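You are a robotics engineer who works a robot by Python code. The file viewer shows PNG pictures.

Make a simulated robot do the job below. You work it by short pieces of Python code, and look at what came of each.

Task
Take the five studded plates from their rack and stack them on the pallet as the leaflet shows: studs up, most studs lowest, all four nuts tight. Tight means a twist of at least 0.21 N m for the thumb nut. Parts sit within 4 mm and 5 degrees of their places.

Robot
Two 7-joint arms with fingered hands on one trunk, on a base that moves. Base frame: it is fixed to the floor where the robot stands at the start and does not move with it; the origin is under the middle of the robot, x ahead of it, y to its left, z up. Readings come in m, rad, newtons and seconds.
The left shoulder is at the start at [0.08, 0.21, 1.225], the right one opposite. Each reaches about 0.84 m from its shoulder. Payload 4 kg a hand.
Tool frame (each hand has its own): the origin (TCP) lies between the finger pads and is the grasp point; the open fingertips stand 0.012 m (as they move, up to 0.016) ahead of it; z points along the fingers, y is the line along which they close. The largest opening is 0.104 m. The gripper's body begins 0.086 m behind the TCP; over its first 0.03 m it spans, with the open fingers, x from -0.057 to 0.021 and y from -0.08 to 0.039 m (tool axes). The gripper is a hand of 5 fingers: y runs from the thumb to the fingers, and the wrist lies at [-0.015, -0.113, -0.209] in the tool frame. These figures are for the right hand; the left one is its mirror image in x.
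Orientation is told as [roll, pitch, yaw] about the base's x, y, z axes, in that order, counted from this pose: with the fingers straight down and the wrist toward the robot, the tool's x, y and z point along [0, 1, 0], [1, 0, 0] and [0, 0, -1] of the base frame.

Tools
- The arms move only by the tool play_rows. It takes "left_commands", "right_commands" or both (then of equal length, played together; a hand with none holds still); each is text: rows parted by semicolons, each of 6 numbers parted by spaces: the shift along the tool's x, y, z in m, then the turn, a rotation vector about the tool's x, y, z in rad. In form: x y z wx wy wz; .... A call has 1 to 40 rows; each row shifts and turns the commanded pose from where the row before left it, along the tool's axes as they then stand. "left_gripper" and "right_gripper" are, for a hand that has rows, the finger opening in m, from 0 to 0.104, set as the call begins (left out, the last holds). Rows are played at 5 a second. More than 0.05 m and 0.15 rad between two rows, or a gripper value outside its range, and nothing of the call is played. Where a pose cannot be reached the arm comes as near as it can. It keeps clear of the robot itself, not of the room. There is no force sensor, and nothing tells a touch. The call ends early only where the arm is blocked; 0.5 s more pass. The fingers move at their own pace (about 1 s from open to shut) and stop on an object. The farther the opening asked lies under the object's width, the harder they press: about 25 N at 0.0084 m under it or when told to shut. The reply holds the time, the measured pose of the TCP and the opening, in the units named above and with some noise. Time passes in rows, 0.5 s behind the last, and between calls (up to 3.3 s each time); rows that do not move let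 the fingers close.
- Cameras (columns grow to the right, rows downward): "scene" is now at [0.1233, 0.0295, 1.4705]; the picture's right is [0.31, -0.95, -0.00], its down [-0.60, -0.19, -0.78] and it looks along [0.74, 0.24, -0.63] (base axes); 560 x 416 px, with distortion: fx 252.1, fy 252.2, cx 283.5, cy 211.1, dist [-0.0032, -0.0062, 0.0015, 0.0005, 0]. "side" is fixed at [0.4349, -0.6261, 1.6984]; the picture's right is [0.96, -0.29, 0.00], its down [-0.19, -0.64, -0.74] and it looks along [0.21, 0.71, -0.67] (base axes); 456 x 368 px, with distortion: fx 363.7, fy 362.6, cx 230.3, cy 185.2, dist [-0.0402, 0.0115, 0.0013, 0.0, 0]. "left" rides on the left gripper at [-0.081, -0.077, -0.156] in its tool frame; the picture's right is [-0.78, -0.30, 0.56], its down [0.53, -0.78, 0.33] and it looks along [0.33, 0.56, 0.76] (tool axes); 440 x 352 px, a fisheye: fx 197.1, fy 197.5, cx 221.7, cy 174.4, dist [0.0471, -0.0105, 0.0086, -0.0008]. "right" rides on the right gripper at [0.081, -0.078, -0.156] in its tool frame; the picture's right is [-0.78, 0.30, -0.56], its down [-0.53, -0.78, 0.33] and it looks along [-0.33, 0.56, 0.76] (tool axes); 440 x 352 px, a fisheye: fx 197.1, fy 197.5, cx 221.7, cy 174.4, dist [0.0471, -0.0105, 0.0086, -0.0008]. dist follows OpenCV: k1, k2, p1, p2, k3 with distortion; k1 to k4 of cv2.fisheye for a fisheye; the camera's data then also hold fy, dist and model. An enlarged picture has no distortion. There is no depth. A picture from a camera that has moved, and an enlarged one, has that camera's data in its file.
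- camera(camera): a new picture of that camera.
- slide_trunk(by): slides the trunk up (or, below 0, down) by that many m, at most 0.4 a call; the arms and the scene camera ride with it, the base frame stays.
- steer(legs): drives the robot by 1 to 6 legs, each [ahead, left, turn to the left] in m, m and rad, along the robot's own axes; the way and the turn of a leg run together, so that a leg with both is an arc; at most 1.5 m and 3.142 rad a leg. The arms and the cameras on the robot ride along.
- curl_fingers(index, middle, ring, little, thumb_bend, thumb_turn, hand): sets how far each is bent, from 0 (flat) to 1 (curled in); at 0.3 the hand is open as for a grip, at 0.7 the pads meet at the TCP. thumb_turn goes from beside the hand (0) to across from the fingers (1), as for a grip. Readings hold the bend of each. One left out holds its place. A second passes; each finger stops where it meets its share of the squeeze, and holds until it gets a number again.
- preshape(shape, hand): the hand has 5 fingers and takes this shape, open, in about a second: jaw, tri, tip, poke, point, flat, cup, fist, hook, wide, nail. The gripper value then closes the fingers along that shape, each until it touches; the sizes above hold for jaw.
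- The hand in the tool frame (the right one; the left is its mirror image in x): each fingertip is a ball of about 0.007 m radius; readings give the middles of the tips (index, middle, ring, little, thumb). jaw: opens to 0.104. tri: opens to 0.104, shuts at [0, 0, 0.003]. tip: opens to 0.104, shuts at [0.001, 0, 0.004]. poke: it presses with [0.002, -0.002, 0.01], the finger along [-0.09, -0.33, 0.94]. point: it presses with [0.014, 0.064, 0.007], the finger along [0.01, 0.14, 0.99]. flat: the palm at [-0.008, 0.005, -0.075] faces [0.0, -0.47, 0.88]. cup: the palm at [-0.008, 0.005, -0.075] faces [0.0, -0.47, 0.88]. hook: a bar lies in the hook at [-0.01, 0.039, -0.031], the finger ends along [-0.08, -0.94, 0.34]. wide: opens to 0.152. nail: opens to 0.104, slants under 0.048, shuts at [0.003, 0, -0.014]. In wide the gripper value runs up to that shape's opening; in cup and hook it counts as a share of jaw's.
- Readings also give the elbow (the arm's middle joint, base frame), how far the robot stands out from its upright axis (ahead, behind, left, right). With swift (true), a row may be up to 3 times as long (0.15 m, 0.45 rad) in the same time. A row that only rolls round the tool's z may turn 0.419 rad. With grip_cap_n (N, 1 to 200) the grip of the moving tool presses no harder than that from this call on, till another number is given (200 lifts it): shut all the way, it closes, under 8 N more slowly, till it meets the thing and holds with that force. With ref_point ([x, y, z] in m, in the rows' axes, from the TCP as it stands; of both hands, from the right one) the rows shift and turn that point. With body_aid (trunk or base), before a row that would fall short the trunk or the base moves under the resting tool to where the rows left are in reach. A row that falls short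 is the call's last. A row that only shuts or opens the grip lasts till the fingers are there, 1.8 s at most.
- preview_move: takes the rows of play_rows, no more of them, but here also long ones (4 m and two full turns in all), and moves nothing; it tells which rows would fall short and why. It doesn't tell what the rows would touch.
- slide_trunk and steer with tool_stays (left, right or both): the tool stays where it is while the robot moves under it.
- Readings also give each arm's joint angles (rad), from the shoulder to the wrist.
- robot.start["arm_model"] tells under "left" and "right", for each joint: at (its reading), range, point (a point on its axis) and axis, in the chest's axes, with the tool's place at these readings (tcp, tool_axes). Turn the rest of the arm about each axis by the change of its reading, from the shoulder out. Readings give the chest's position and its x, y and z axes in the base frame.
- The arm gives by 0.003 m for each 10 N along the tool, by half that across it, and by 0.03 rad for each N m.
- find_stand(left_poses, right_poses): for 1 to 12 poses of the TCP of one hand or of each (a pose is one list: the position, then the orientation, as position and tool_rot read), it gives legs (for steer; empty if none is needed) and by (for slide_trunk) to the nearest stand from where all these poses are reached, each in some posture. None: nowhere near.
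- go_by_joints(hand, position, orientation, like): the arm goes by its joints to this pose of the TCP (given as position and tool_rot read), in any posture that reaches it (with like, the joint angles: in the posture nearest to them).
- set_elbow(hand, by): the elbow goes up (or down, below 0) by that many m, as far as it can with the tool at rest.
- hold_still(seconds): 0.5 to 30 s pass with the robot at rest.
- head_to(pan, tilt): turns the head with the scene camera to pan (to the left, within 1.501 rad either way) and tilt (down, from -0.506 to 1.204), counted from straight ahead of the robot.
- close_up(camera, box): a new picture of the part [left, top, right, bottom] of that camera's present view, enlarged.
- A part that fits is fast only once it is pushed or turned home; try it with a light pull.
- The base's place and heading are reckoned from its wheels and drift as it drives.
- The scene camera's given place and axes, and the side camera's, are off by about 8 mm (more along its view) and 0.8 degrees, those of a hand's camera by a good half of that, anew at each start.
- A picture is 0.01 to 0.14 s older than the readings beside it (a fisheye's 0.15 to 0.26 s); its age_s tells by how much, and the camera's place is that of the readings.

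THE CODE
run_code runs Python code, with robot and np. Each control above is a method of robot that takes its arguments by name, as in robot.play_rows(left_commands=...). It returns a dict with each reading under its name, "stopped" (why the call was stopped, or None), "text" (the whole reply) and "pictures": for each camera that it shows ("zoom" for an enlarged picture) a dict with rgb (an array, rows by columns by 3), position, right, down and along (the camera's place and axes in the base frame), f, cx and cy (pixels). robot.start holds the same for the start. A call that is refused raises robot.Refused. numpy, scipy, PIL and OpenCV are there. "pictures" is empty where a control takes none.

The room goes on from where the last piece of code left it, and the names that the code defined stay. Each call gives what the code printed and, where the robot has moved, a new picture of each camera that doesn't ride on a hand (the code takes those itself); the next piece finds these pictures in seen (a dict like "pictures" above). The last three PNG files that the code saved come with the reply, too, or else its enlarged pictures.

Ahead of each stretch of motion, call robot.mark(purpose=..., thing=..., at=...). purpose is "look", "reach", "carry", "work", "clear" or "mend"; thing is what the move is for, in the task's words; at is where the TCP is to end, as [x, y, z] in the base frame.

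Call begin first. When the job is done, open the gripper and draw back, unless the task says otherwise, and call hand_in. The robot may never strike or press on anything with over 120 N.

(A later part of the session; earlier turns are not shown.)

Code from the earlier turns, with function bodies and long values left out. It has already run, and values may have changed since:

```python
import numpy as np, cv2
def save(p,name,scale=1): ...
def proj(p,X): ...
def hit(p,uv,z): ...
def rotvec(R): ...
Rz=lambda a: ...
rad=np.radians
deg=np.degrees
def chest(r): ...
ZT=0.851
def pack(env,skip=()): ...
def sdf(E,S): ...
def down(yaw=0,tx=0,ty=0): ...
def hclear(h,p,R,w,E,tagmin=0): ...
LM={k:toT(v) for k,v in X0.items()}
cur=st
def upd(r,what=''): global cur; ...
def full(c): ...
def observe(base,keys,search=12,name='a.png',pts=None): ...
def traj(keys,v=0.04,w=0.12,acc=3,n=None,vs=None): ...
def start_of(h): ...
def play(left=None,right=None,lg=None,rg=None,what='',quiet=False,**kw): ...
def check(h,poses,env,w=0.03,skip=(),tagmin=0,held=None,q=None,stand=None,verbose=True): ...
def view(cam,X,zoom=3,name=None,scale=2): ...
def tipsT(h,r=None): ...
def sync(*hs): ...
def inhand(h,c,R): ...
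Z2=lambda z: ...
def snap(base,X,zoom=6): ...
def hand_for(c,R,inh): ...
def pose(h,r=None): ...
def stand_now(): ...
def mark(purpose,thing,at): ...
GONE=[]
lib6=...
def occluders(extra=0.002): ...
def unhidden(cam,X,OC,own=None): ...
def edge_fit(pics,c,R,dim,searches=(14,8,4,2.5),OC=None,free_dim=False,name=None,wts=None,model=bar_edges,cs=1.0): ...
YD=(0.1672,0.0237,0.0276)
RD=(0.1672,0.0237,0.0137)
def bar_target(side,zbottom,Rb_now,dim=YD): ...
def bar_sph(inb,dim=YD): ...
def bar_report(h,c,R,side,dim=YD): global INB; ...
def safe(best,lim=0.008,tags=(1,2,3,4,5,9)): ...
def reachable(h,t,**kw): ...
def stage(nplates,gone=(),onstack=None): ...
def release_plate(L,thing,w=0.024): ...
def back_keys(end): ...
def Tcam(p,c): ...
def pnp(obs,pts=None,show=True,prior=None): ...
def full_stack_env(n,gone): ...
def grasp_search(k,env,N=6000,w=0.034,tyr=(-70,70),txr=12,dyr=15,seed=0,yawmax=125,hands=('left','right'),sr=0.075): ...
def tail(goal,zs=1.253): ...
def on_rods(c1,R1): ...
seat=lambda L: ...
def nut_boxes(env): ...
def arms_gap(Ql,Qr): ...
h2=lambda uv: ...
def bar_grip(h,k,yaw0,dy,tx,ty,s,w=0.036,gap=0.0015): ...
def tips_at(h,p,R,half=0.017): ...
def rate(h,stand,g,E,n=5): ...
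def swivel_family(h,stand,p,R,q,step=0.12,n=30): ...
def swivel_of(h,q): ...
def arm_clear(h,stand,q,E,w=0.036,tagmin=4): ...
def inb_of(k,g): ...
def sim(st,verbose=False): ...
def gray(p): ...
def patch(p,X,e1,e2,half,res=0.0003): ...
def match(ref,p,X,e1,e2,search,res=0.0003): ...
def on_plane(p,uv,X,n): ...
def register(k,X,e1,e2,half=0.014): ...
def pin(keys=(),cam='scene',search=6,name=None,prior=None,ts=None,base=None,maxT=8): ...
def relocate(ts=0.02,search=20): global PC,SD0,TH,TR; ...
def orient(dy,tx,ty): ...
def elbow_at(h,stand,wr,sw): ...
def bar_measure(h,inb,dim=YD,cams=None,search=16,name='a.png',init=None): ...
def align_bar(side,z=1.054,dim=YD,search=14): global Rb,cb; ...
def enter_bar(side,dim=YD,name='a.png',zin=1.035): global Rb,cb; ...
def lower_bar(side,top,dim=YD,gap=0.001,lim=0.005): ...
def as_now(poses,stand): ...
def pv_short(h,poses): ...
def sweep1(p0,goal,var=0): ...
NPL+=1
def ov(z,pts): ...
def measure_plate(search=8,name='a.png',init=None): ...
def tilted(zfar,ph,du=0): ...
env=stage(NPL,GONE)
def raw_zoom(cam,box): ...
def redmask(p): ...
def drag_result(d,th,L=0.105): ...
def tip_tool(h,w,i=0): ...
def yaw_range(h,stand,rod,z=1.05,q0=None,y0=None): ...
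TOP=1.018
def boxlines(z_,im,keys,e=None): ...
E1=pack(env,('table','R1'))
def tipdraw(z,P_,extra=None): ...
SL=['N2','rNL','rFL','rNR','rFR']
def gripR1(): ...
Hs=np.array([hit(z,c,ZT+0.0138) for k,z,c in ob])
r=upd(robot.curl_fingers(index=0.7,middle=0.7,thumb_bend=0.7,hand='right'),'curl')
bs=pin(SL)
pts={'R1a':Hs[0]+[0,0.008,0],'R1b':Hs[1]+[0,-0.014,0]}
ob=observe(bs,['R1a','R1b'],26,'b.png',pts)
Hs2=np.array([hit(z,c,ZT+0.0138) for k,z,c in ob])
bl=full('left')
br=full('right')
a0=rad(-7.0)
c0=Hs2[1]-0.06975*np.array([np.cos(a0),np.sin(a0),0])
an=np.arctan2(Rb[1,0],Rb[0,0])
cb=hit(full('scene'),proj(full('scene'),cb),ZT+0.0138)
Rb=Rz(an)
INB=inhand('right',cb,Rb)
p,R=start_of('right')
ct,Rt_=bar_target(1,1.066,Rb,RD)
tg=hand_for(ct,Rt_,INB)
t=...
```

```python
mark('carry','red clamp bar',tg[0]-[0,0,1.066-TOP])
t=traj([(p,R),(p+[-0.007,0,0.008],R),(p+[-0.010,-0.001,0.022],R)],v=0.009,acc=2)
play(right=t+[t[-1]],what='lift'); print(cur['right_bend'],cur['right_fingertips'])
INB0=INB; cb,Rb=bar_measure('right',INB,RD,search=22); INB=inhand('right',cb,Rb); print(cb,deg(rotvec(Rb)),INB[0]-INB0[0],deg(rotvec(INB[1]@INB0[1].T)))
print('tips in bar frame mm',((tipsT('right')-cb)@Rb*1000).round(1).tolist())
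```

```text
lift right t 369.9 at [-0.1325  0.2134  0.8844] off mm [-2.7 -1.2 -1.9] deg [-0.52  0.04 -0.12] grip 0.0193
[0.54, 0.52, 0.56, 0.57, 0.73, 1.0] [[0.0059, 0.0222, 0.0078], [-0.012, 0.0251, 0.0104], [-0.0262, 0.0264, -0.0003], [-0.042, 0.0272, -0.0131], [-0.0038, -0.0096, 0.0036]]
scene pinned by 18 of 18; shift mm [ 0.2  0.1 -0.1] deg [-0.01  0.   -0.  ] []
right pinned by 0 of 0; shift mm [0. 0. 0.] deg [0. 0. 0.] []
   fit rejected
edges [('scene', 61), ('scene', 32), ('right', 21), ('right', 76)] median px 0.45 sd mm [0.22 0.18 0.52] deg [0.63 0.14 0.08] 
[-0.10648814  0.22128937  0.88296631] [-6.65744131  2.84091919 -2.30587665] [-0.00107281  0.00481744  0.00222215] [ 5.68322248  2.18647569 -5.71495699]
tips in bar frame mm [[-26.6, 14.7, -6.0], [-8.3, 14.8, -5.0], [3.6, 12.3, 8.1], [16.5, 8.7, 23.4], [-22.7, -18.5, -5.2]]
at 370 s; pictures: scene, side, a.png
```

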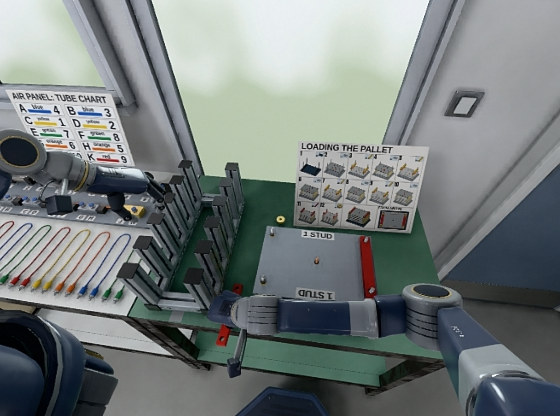

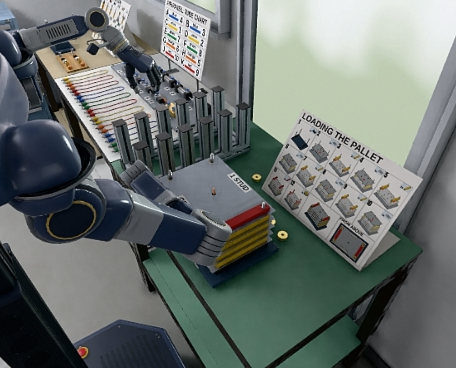

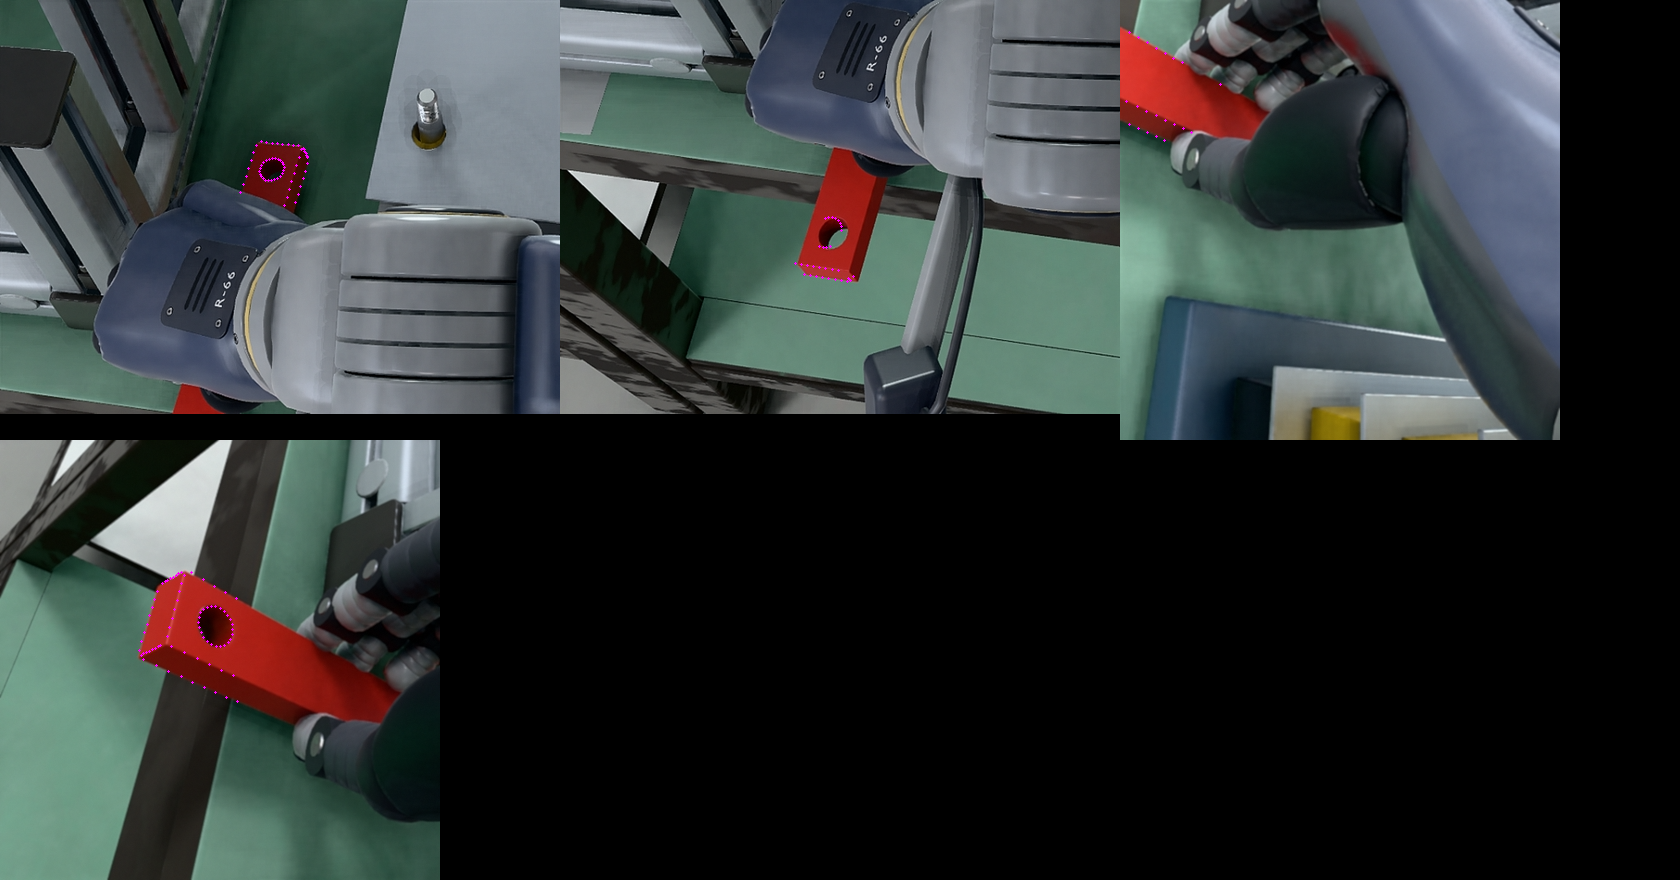

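```python
sync('right'); p,R=start_of('right')
ct,Rt_=bar_target(1,1.064,Rb,RD); tg=hand_for(ct,Rt_,INB); print(tg[0])
t=traj([(p,R),(p+[0,-0.002,0.05],R),(np.array([-0.122,0.205,1.04]),R),(np.array([-0.075,0.165,1.088]),tg[1]),tg],v=0.034,w=0.11,acc=3,vs=[0.025,0.034,0.03,0.03])
Q,best=check('right',t,env,0.03,held=bar_sph(INB,RD)); safe(best,0.009); reachable('right',t+[(tg[0]-[0,0,1.064-TOP],tg[1])])
play(right=t+[t[-1]],what='carry'); print(cur['right_bend'],cur['right_fingertips'])
SL=['N2','rNR','rFR']; SLB=SL; SLR=[]
cb,Rb=bar_measure('right',INB,RD,search=22); bar_report('right',cb,Rb,1,RD)
```

```text
[-0.02629053  0.11542889  1.07687341]
right 13 rows; ik err 0.0000 at 0; joint margin 0.70 at 8; self 0.074; {0: (0.018, 'post0-1', 0), 1: (0.015, 'stack', 0), 2: (0.016, 'stack', 0), 3: (0.097, 'stack', 0), 4: (0.054, 'stack', 0), 5: (0.071, 'rodNR', 0), 9: (0.017, 'rodNL', 12)}
carry right t 372.8 at [-0.0246  0.1148  1.0772] off mm [ 1.7 -0.7  0.3] deg [ 0.04  0.23 -0.2 ] grip 0.0193
[0.55, 0.52, 0.56, 0.57, 0.73, 1.0] [[0.0059, 0.0222, 0.0078], [-0.012, 0.0251, 0.0104], [-0.0262, 0.0264, -0.0003], [-0.042, 0.0272, -0.0131], [-0.0038, -0.0096, 0.0036]]
scene pinned by 8 of 8; shift mm [-0.1  0.1  0.2] deg [-0.  0. -0.] []
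right pinned by 3 of 3; shift mm [-1.6  1.6  2.2] deg [ 0.1  -0.09 -0.04] []
   fit rejected
edges [('scene', 100), ('right', 26), ('right', 76), ('side', 88)] median px 0.42 sd mm [0.1  0.24 0.58] deg [0.46 0.46 0.22] 
in hand [-0.0226  0.0132  0.0043] off deg [-0.78 -0.28  0.85] hole mouths - tips mm [[0.8, -1.4, 18.3], [0.8, 0.6, 18.7]]
at 373 s; pictures: scene, side, a.png
```

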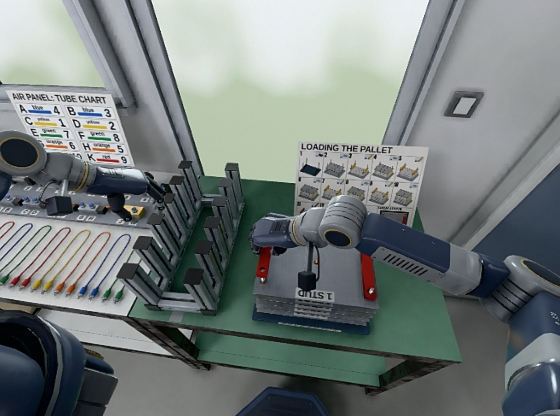

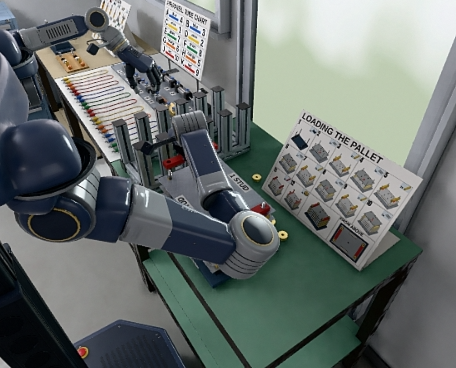

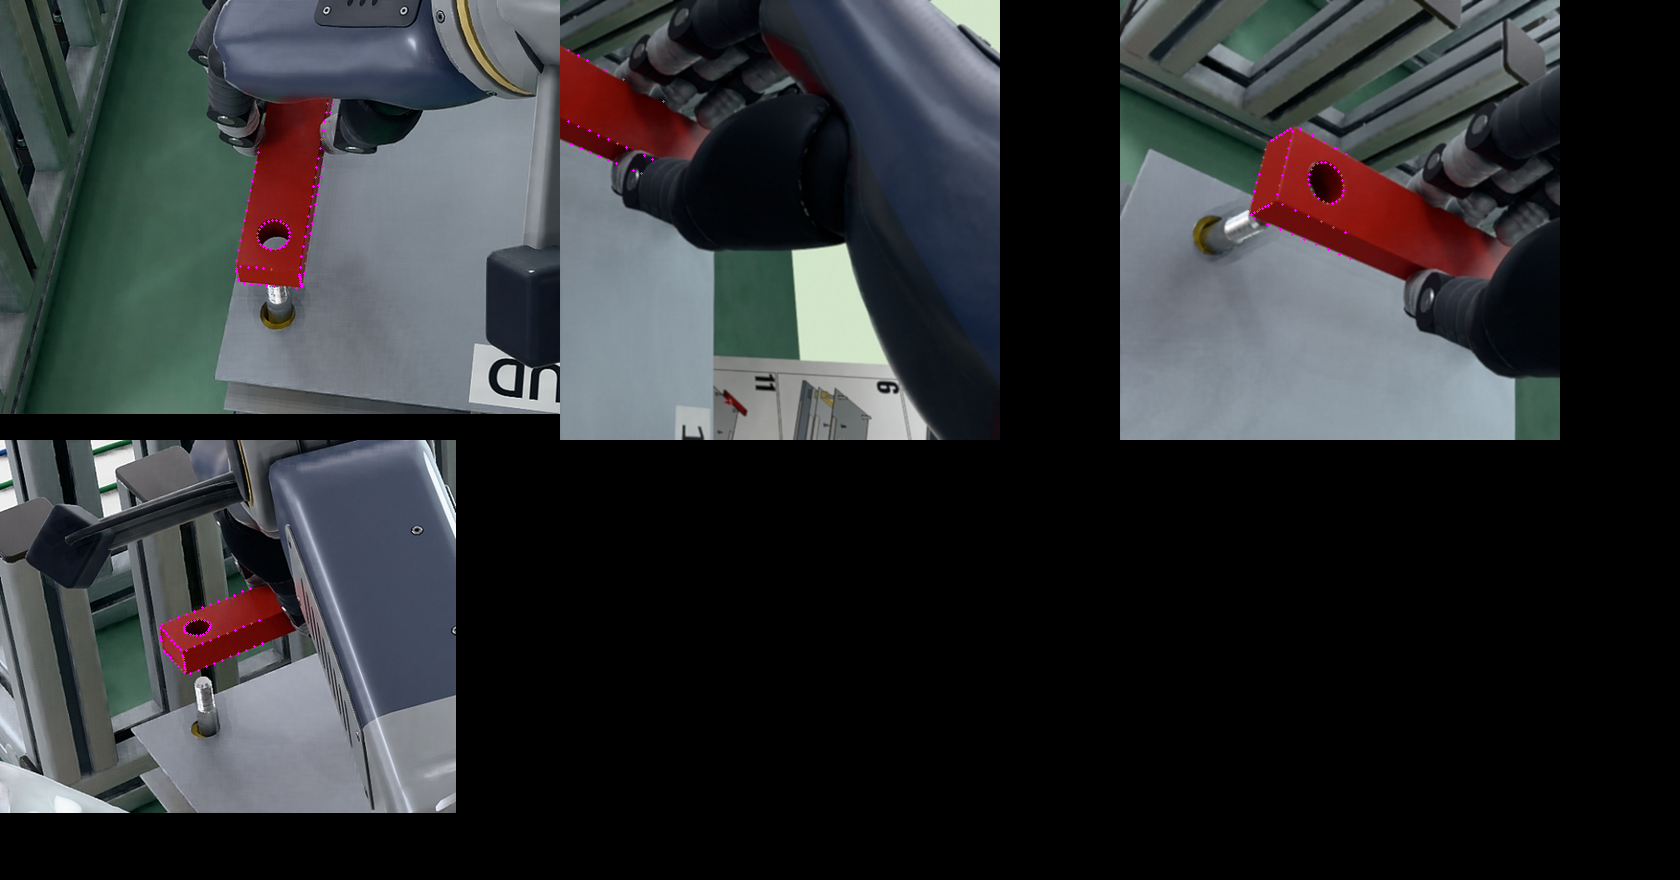

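```python
def bar_measure(h,inb,dim=YD,cams=None,search=16,name='a.png',init=None):
    p,Rt=pose(h); c,R=init or (p+Rt@inb[0],Rt@inb[1]); pics=[]; OC=occluders(-0.001)
    E=pack(stage(NPL,GONE),('table','wall','N','rail','pallet','stud','Y','R','leafback','rod'))
    for cam in cams or ('scene',h,'side'):
        base=pin(SLB) if cam=='scene' else full(cam) if cam=='side' else pin(SLR+(['N1','N2','rNR','rFR'] if cam!=h else []),cam,10,prior=None if cam==h else (0.004,0.012))
        if cam==h: pics+=[snap(base,c+R@[s,0,-dim[2]/2],3.3) for s in(0.055,-0.055)]
        else:
            for s in(0.055,-0.055):
                X=c+np.array([[x*np.sign(s),y,z] for x in(0.02,0.05,0.08) for y in(-0.012,0.012) for z in(0,-dim[2])])@R.T
                free=np.array([sdf(E,np.c_[x+np.linspace(0.02,0.8,150)[:,None]*(base['position']-x),np.zeros(150)]).min()>0 for x in X])
                if (unhidden(base['position'],X,OC,cam)&free).sum()>=(3 if free.all() else 9): pics.append(snap(base,c+R@[s,0,-dim[2]/2],6))
    sr=[search,search]
    while sr[-1]>3: sr.append(max(2.5,sr[-1]*0.6))
    c,R=edge_fit(pics,c,R,dim,searches=sr,OC=OC,name=name); bar_measure.pics=pics
    return c,R
CAMS4=('scene','right','side','left')
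cb,Rb=bar_measure('right',INB,RD,cams=CAMS4,search=12); bar_report('right',cb,Rb,1,RD)
```

```text
scene pinned by 8 of 8; shift mm [-0.1  0.1  0.2] deg [-0.  0. -0.] []
right pinned by 3 of 3; shift mm [-1.6  1.6  2.2] deg [ 0.11 -0.09 -0.04] []
   fit rejected
left pinned by 11 of 12; shift mm [-0.6 -2.2 -0.7] deg [-0.13 -0.11  0.02] ['N2']
edges [('scene', 100), ('right', 24), ('right', 78), ('side', 88), ('left', 99), ('left', 58)] median px 0.58 sd mm [0.07 0.08 0.09] deg [0.37 0.07 0.09] 
in hand [-0.0224  0.0141  0.0063] off deg [-0.93  0.68  1.39] hole mouths - tips mm [[1.0, -0.9, 17.6], [1.0, 2.5, 15.7]]
at 373 s; pictures: a.png
```

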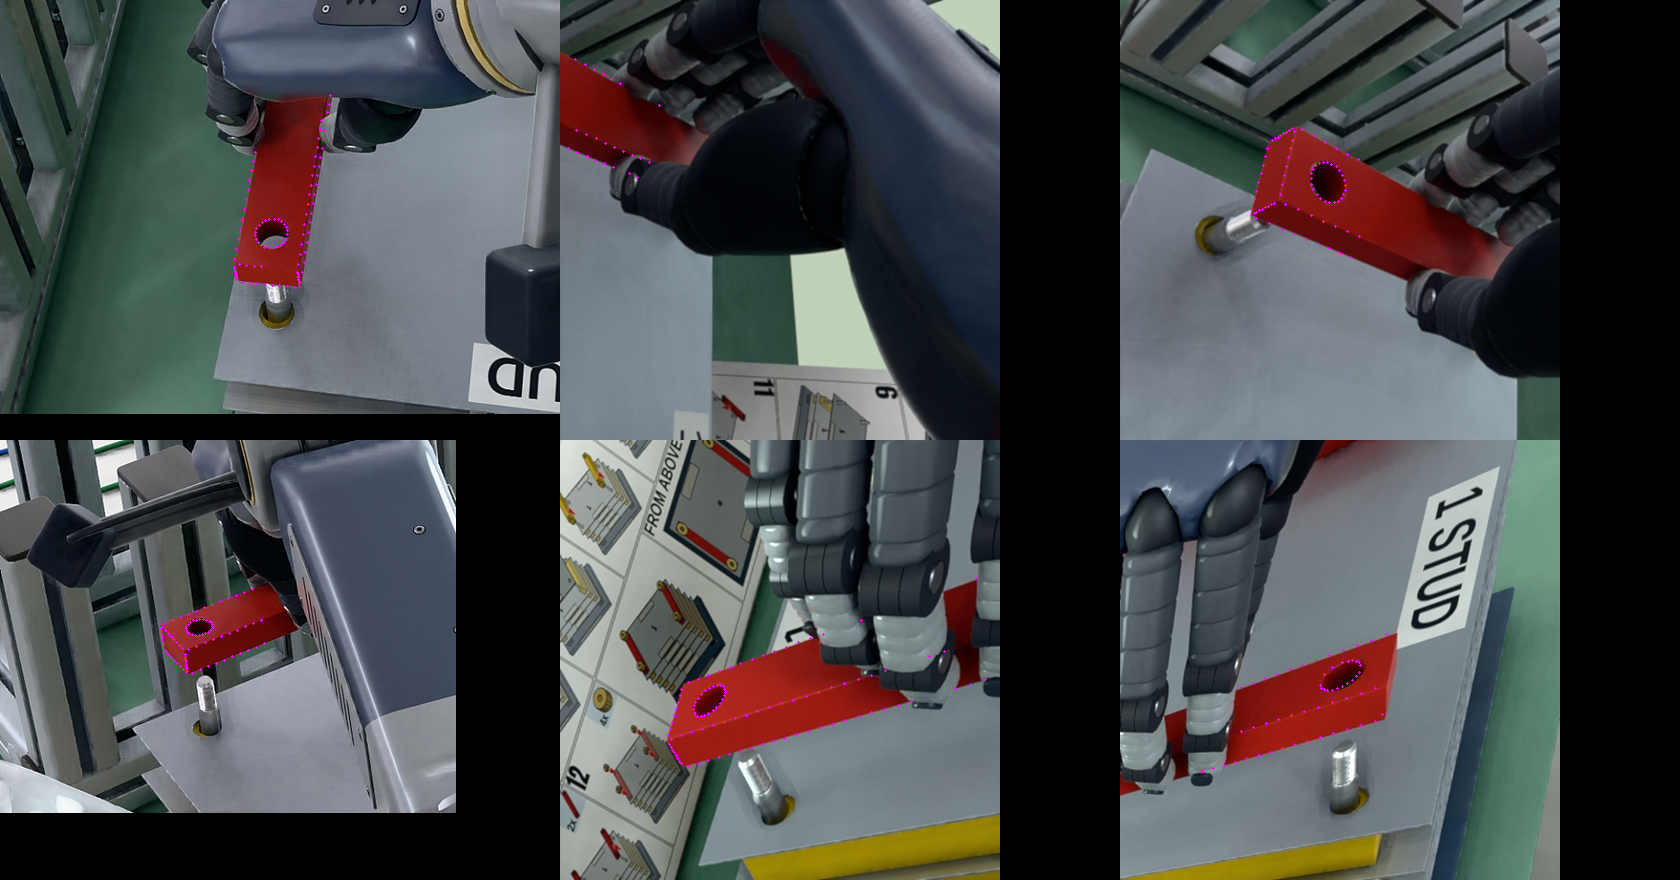

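```python
_bm=bar_measure
def bar_measure(h,inb,dim=YD,cams=None,**kw): return _bm(h,inb,dim,cams or CAMS4,**kw)
bar_measure.pics=[]
enter_bar(1,RD,zin=1.036)
lower_bar(1,TOP,RD,gap=0.001,lim=0.004)
cb,Rb=bar_measure('right',INB,RD,search=12); bar_report('right',cb,Rb,1,RD); print(cb, cb[2]-RD[2]-TOP, (tipsT('right')[:,2]-TOP).round(4))
```

```text
enter right t 374.5 at [-0.0264  0.1157  1.0481] off mm [ 1.3  0.7 -1. ] deg [-0.02  0.2  -0.22] grip 0.0193
scene pinned by 11 of 11; shift mm [-0.   0.1  0.2] deg [-0.01  0.01 -0.01] []
right pinned by 3 of 3; shift mm [-0.2 -1.2 -0.6] deg [0.12 0.07 0.08] []
   fit rejected
left pinned by 14 of 14; shift mm [-0.4 -2.  -1. ] deg [-0.16 -0.1   0.02] []
edges [('scene', 101), ('right', 6), ('right', 38), ('side', 77), ('left', 101), ('left', 76)] median px 0.39 sd mm [0.06 0.09 0.09] deg [0.38 0.07 0.07] 
in hand [-0.023   0.0116  0.0058] off deg [ 0.16 -0.08 -0.23] hole mouths - tips mm [[-0.4, -1.0, -11.8], [-0.3, -1.5, -11.9]]
right 4 rows; ik err 0.0000 at 3; joint margin 0.78 at 0; self 0.156; {0: (0.001, 'stack', 3), 1: (0.031, 'rodNL', 3), 2: (0.098, 'stud_0', 3), 3: (0.136, 'stack', 3), 4: (0.108, 'rodNR', 3), 5: (0.171, 'stack', 3)}
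lower right t 375.6 at [-0.0258  0.1184  1.0333] off mm [ 1.4  2.1 -0. ] deg [ 0.14  0.11 -0.45] grip 0.0193
scene pinned by 11 of 11; shift mm [-0.3  0.1  0.2] deg [-0.02  0.    0.01] []
right pinned by 3 of 3; shift mm [-0.5 -1.8  1.5] deg [ 0.02 -0.02 -0.04] []
   fit rejected
left pinned by 14 of 14; shift mm [-0.2 -2.1 -0.9] deg [-0.16 -0.09  0.01] []
edges [('scene', 76), ('right', 25), ('right', 69), ('side', 62), ('left', 94), ('left', 75)] median px 0.98 sd mm [0.09 0.12 0.14] deg [0.44 0.12 0.11] 
in hand [-0.0227  0.0116  0.0034] off deg [-2.38 -0.45  0.02] hole mouths - tips mm [[-0.6, 0.5, -24.7], [-0.6, 0.5, -23.9]]
[-0.00130089  0.12543171  1.03606221] 0.004362207906077442 [0.0105 0.0117 0.0248 0.0401 0.0104]
at 376 s; pictures: scene, side, a.png
```

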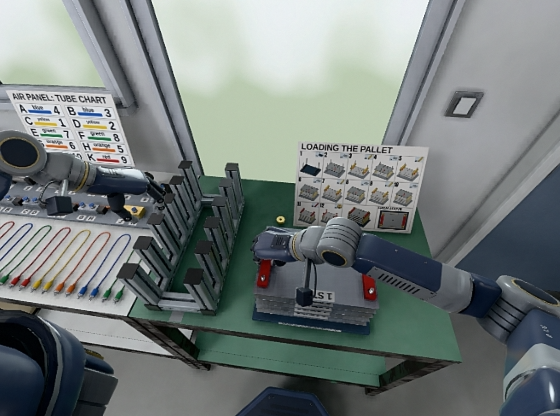

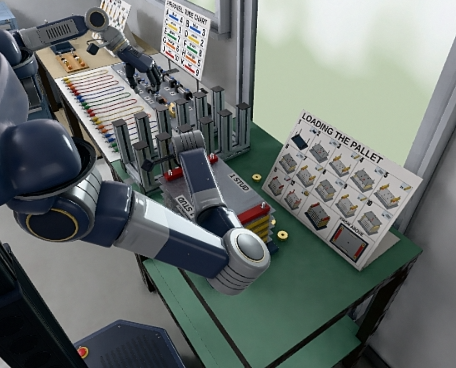

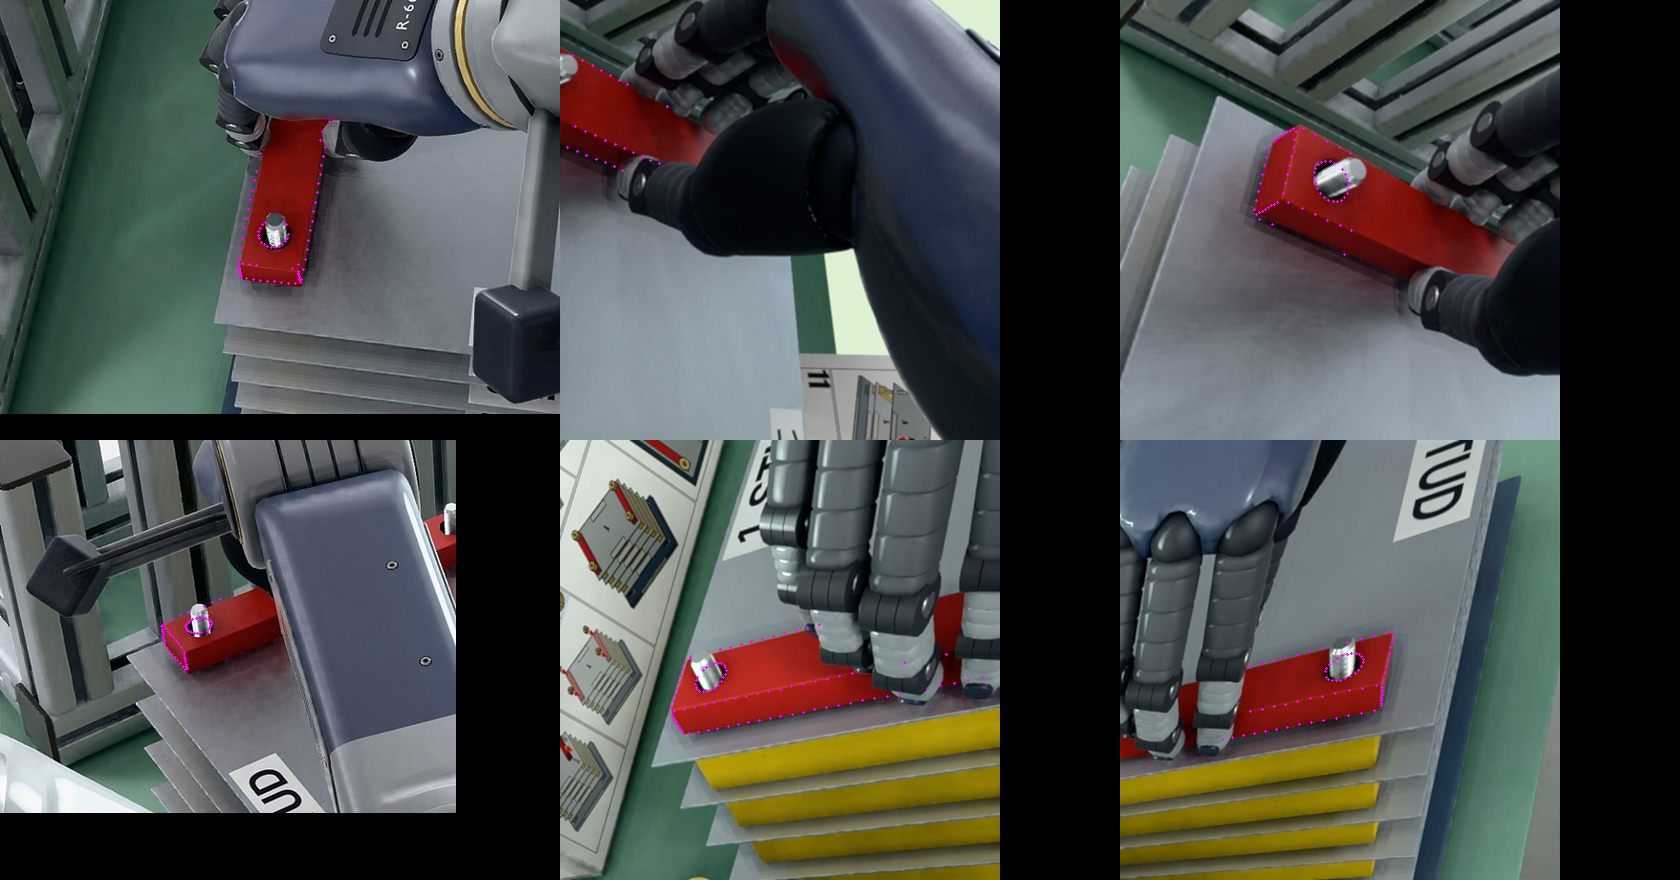

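```python
env['redL']=(np.array([0,0.1244,TOP+0.007]),np.eye(3),np.array([0.0838,0.012,0.007]))
st=stand_now()
for k in ('N1','N2','N3','N4'):
    E=pack(env,('table',k))
    for h in ('left','right'):
        o=[]
        for yaw in range(-150,151,10):
            if (h=='left' and yaw>60) or (h=='right' and yaw<-60): continue
            R=down(rad(yaw)); p=np.r_[LM[k][:2],0.8665]-R@[0.0025*(1 if h=='left' else -1),0,0]; d,n,tg_,wr=hclear(h,p,R,0.046,E)
            sh=np.array([st[0]+0.078,st[1]+(0.21 if h=='left' else -0.21)]); dist=np.linalg.norm(wr[:2]-sh)
            if d>0.002 and dist<0.6: o.append((yaw,round(d*1000),n[:6],round(float(dist),2)))
        print(k,h,o)
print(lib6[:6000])
```

```text
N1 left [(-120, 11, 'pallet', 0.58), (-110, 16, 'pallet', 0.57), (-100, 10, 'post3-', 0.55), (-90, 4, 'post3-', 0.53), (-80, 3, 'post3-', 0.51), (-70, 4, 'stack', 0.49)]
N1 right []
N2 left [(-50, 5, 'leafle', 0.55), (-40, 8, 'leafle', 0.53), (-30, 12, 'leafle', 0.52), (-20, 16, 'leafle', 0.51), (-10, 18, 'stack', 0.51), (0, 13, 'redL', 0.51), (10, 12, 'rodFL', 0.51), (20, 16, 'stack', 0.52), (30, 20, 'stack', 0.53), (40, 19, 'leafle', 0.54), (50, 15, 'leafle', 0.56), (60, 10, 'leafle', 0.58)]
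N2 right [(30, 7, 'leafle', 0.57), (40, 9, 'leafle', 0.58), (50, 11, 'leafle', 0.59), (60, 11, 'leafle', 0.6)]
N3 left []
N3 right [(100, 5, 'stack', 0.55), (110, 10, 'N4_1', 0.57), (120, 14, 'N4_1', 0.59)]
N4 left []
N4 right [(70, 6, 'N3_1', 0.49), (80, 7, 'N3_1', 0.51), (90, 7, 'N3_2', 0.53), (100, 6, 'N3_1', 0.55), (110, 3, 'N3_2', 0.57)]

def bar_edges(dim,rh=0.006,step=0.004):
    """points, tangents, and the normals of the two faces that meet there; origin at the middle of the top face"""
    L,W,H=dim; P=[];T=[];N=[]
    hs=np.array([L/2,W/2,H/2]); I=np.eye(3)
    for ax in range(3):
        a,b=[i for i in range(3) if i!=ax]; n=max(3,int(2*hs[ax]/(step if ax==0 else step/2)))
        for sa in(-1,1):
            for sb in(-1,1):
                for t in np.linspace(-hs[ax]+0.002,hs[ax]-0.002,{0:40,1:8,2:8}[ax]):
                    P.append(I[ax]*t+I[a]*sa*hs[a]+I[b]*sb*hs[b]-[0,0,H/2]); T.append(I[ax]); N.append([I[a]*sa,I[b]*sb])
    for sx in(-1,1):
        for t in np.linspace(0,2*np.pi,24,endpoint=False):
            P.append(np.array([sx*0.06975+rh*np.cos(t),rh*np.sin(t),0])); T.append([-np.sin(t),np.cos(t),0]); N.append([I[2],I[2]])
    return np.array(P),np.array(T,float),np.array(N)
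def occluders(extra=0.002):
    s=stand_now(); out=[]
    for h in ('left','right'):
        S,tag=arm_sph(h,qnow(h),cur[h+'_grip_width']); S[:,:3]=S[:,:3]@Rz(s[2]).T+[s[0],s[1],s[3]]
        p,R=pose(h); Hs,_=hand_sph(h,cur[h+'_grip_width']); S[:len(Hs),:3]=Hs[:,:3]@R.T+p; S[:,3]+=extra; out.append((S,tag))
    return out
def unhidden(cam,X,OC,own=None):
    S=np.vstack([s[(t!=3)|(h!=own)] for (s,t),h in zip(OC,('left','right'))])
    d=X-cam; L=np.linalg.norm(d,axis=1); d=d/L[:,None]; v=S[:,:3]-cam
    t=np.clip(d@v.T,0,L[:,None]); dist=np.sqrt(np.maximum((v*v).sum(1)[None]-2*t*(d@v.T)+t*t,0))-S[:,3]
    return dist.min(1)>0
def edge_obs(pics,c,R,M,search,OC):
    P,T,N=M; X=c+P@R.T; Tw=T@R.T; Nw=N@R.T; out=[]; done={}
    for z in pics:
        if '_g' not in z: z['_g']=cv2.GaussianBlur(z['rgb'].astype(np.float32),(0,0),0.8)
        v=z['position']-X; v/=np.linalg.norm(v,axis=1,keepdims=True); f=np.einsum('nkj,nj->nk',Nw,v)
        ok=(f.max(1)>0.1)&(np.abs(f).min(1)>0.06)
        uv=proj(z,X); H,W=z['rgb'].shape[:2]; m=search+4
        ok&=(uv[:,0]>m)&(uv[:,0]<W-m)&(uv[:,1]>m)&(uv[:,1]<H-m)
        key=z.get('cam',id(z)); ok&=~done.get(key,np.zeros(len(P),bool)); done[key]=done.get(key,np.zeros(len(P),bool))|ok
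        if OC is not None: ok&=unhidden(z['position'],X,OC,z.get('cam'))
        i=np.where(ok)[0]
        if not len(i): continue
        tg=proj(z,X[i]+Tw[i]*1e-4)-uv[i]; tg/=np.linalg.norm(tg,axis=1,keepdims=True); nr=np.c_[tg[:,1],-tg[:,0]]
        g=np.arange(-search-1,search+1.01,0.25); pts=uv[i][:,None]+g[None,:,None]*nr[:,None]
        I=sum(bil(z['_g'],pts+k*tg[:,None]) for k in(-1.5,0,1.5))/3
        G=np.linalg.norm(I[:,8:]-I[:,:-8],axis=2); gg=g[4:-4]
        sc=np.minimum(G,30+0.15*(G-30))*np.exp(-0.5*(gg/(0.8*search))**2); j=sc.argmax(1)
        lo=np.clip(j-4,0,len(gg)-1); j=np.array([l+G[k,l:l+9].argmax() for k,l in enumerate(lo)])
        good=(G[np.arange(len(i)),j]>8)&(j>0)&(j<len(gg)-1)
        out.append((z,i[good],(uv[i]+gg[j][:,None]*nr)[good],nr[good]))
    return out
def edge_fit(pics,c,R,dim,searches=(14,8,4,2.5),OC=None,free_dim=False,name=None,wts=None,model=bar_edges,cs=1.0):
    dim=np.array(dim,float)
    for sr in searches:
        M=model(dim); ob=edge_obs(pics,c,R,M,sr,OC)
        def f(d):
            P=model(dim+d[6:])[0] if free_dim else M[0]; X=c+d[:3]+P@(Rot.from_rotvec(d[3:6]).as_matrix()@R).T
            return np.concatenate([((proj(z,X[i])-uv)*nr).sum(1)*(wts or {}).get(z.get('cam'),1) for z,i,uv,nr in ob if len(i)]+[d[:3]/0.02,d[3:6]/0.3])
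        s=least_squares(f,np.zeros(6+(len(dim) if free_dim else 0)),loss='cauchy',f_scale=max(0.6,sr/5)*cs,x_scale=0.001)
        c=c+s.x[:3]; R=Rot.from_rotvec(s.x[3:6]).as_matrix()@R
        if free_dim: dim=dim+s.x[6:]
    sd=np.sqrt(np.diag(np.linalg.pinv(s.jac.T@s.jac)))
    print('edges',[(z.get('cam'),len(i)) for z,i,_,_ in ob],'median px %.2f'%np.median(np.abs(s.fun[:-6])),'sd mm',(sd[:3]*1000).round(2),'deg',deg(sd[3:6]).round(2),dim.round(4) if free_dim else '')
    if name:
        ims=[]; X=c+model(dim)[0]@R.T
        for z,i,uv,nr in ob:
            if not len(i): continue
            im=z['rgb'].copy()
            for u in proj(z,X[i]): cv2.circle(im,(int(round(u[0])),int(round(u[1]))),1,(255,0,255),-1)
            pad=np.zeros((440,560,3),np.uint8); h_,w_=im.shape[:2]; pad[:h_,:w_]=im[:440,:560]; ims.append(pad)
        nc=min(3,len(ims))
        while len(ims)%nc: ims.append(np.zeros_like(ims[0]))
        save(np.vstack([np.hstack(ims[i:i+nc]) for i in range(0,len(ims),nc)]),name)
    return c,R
at 376 s; pictures: none, as the robot has not moved
```

```python
import inspect
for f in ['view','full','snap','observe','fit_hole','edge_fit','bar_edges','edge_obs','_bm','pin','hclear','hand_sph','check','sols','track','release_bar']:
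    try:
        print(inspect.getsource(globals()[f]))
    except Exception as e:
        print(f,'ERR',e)
from PIL import Image
for c,n in (('scene','a.png'),('side','b.png'),('left','c.png')):
    r=robot.camera(camera=c); im=Image.fromarray(r['pictures'][c]['rgb']); im.resize((im.width*2,im.height*2),Image.LANCZOS).save(n)
```

```text
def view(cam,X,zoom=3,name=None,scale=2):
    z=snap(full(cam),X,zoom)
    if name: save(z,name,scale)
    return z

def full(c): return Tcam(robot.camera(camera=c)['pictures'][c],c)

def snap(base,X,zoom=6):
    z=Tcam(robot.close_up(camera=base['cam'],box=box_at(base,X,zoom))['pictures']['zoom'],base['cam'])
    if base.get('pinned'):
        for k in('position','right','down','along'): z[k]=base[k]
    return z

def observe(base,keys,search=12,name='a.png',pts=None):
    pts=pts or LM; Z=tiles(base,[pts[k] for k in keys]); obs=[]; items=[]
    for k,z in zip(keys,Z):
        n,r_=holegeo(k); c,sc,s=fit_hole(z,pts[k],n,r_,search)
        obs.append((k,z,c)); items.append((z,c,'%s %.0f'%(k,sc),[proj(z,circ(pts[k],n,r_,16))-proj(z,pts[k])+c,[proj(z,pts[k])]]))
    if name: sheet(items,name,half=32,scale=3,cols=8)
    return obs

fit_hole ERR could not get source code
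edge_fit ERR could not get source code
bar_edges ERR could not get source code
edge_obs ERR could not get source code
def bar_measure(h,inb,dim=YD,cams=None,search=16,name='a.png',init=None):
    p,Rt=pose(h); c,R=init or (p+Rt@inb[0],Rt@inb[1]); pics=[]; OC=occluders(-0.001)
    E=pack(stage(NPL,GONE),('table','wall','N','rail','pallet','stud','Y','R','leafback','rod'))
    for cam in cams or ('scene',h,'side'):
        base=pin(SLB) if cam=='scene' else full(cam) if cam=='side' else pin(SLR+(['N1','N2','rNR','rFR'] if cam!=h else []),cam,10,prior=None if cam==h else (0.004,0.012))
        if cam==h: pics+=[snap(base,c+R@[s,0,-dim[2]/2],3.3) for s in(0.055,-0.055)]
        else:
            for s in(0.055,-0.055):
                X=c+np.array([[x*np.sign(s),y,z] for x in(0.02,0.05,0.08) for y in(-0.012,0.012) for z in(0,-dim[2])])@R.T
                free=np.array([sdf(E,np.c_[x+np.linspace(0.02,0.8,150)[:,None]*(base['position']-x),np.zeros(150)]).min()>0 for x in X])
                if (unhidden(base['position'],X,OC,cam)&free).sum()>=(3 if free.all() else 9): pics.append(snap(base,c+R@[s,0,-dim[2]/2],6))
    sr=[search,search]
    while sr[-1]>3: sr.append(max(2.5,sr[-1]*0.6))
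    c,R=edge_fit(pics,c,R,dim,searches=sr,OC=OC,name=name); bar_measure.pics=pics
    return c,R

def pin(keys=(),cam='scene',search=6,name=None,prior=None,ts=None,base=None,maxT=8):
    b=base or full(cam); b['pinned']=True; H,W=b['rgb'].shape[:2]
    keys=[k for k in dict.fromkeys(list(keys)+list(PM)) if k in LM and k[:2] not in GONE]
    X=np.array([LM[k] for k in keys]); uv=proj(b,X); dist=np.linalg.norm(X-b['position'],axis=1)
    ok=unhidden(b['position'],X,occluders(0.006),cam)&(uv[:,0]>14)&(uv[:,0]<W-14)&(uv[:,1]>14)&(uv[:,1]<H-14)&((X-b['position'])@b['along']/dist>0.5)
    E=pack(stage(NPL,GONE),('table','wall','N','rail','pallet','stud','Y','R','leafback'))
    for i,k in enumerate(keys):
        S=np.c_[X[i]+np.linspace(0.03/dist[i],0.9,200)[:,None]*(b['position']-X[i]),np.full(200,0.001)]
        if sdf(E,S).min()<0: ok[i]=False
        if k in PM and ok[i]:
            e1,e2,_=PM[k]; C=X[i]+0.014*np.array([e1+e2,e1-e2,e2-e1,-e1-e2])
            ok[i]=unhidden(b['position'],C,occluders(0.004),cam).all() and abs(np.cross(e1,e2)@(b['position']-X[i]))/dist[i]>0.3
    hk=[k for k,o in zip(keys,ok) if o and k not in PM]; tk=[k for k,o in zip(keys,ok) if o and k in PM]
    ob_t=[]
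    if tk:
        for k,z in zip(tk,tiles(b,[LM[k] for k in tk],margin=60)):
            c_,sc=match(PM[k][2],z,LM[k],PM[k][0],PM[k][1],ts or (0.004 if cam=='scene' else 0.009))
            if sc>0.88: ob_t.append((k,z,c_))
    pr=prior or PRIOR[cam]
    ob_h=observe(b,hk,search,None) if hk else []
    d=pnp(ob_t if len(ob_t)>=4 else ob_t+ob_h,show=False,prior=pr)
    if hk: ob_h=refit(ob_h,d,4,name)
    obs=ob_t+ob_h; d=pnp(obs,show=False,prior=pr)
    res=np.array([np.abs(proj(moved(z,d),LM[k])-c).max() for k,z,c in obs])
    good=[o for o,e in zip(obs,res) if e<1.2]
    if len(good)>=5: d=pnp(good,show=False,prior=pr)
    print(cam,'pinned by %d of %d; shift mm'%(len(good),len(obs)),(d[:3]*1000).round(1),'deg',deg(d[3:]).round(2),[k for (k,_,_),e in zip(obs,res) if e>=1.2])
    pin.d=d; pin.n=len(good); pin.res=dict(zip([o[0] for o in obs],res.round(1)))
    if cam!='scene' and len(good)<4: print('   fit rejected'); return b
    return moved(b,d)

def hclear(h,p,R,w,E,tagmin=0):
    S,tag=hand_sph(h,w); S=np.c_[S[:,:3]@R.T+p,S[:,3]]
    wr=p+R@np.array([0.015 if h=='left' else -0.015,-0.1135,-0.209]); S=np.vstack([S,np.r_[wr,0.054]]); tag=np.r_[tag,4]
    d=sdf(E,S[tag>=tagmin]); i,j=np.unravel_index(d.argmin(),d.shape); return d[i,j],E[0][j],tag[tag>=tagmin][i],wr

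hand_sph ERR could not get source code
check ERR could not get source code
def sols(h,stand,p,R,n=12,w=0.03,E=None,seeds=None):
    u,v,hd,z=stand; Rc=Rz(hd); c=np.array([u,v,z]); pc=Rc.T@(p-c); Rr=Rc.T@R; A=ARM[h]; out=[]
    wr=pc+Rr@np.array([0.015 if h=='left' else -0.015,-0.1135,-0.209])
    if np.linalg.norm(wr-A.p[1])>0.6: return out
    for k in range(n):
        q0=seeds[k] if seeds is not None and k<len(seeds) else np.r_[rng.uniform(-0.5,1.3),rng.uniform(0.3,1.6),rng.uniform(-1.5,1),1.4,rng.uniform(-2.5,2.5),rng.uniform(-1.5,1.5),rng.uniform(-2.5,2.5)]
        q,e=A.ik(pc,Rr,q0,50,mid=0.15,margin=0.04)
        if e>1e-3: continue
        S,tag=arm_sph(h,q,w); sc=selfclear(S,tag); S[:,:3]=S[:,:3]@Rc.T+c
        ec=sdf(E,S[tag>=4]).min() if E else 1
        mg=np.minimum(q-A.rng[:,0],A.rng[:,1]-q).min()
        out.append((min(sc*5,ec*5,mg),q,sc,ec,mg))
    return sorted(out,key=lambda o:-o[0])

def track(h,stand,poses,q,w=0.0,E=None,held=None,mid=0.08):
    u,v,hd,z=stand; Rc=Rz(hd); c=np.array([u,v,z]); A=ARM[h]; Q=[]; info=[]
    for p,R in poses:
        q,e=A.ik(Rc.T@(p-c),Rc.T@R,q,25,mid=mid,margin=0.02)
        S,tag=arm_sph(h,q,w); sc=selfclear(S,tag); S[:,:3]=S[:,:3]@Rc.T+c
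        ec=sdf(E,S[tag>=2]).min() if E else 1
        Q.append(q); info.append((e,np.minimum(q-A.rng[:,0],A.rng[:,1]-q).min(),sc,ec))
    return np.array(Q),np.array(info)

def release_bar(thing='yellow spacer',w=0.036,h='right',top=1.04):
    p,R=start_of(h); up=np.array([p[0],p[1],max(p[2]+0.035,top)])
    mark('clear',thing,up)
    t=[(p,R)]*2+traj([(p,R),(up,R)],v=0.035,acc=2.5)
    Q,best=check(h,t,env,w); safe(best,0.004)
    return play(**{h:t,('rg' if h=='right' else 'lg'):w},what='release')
at 376 s; pictures: a.png, b.png, c.png
```

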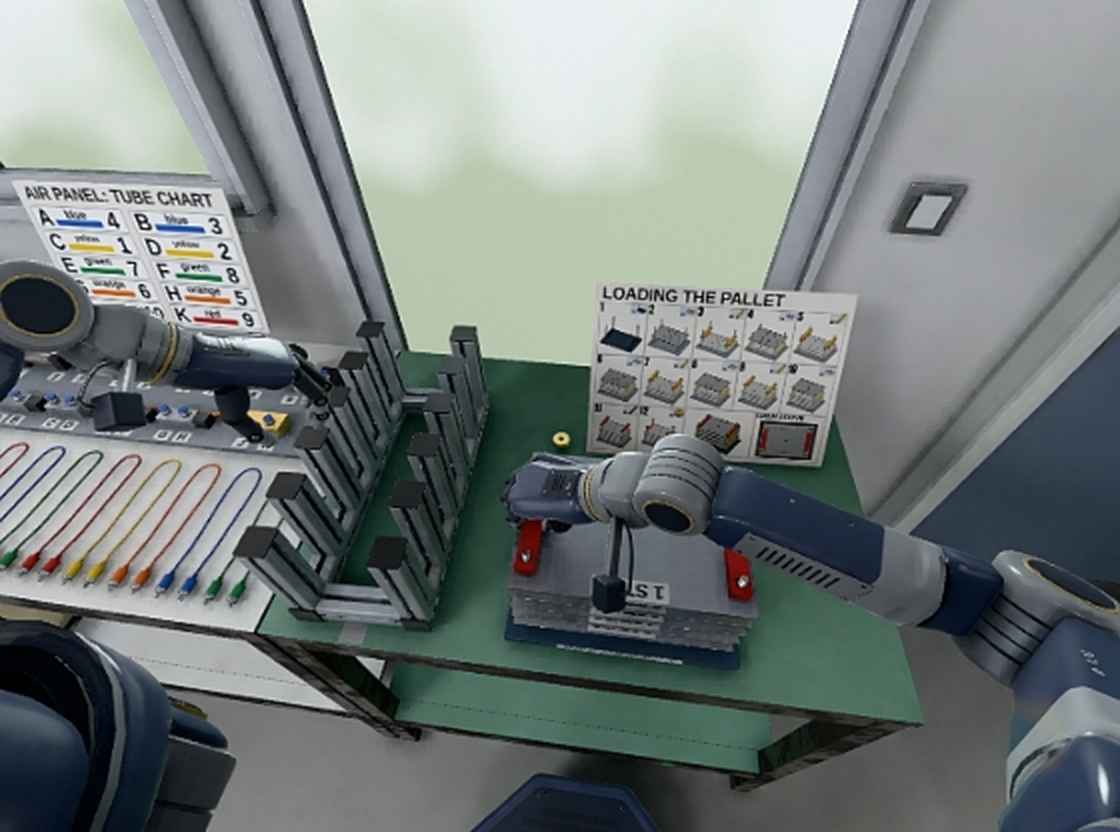

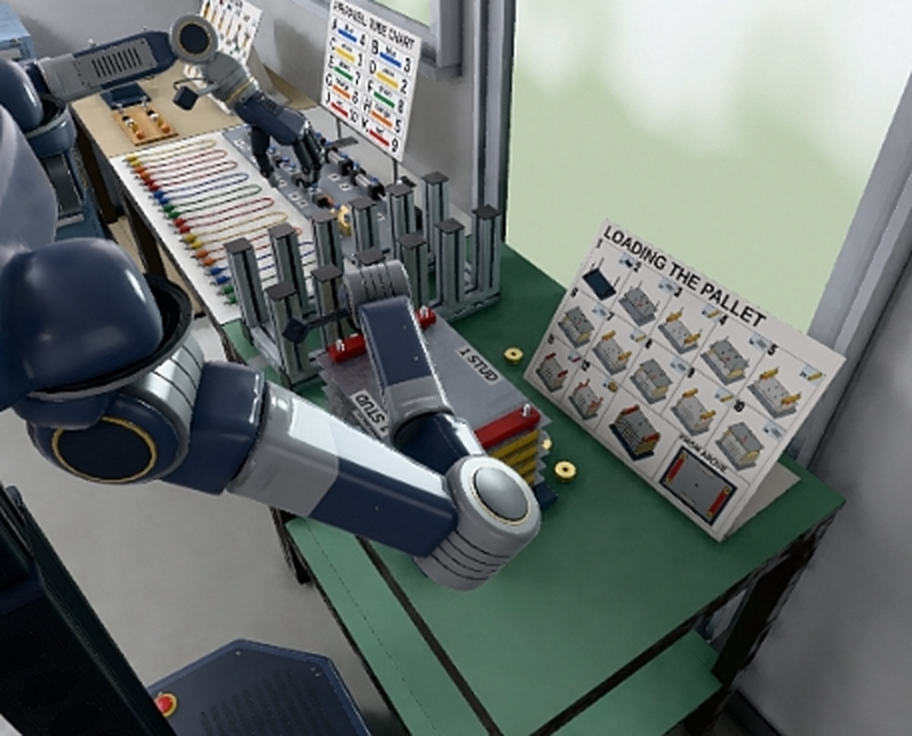

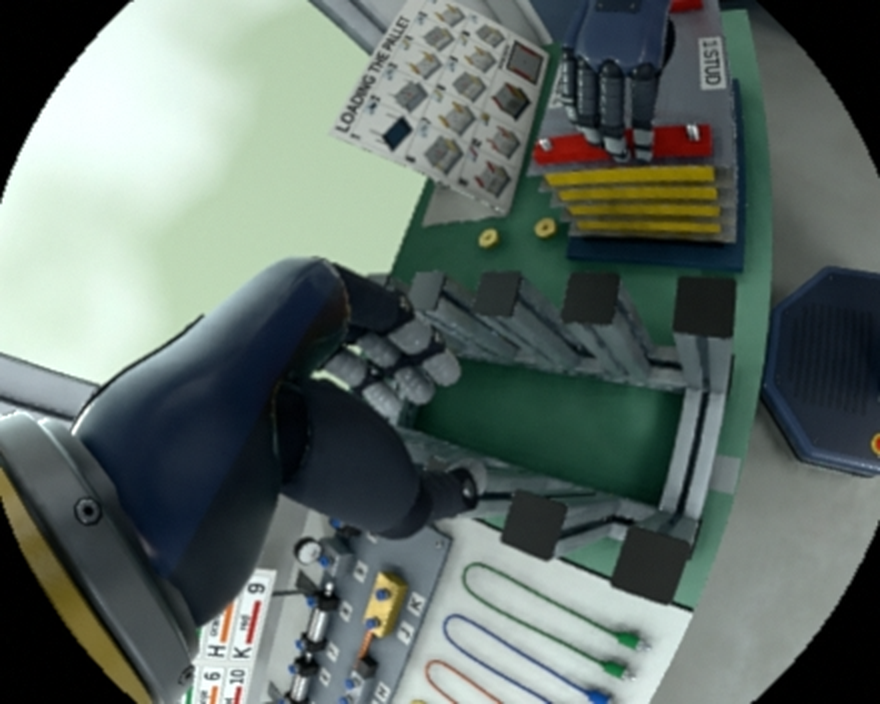

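```python
z=view('scene',LM['rNR']-[0,0,0.008],6); 
def crop_at(z,X,half,scale,name=None):
    uv=proj(z,X); im=Image.fromarray(z['rgb']); b=[int(uv[0]-half),int(uv[1]-half),int(uv[0]+half),int(uv[1]+half)]
    im=im.crop(b).resize((2*half*scale,2*half*scale),Image.LANCZOS)
    if name: im.save(name)
    return im
a=crop_at(z,LM['rNR']-[0,0,0.008],60,4)
z2=view('side',LM['rFR']-[0,0,0.008],6); b=crop_at(z2,LM['rFR']-[0,0,0.008],60,4)
z3=view('right',LM['rNL']-[0,0,0.008],6); c=crop_at(z3,LM['rNL']-[0,0,0.008],120,2)
W=Image.new('RGB',(1440,480)); W.paste(a,(0,0)); W.paste(b,(480,0)); W.paste(c,(960,0)); W.save('a.png')
r=robot.close_up(camera='side',box=[258,165,334,226]); Image.fromarray(r['pictures']['zoom']['rgb']).resize((912,736),Image.LANCZOS).save('b.png')
r=robot.camera(camera='right'); im=Image.fromarray(r['pictures']['right']['rgb']); im.resize((880,704),Image.LANCZOS).save('c.png')
```

```text
at 376 s; pictures: a.png, b.png, c.png
```

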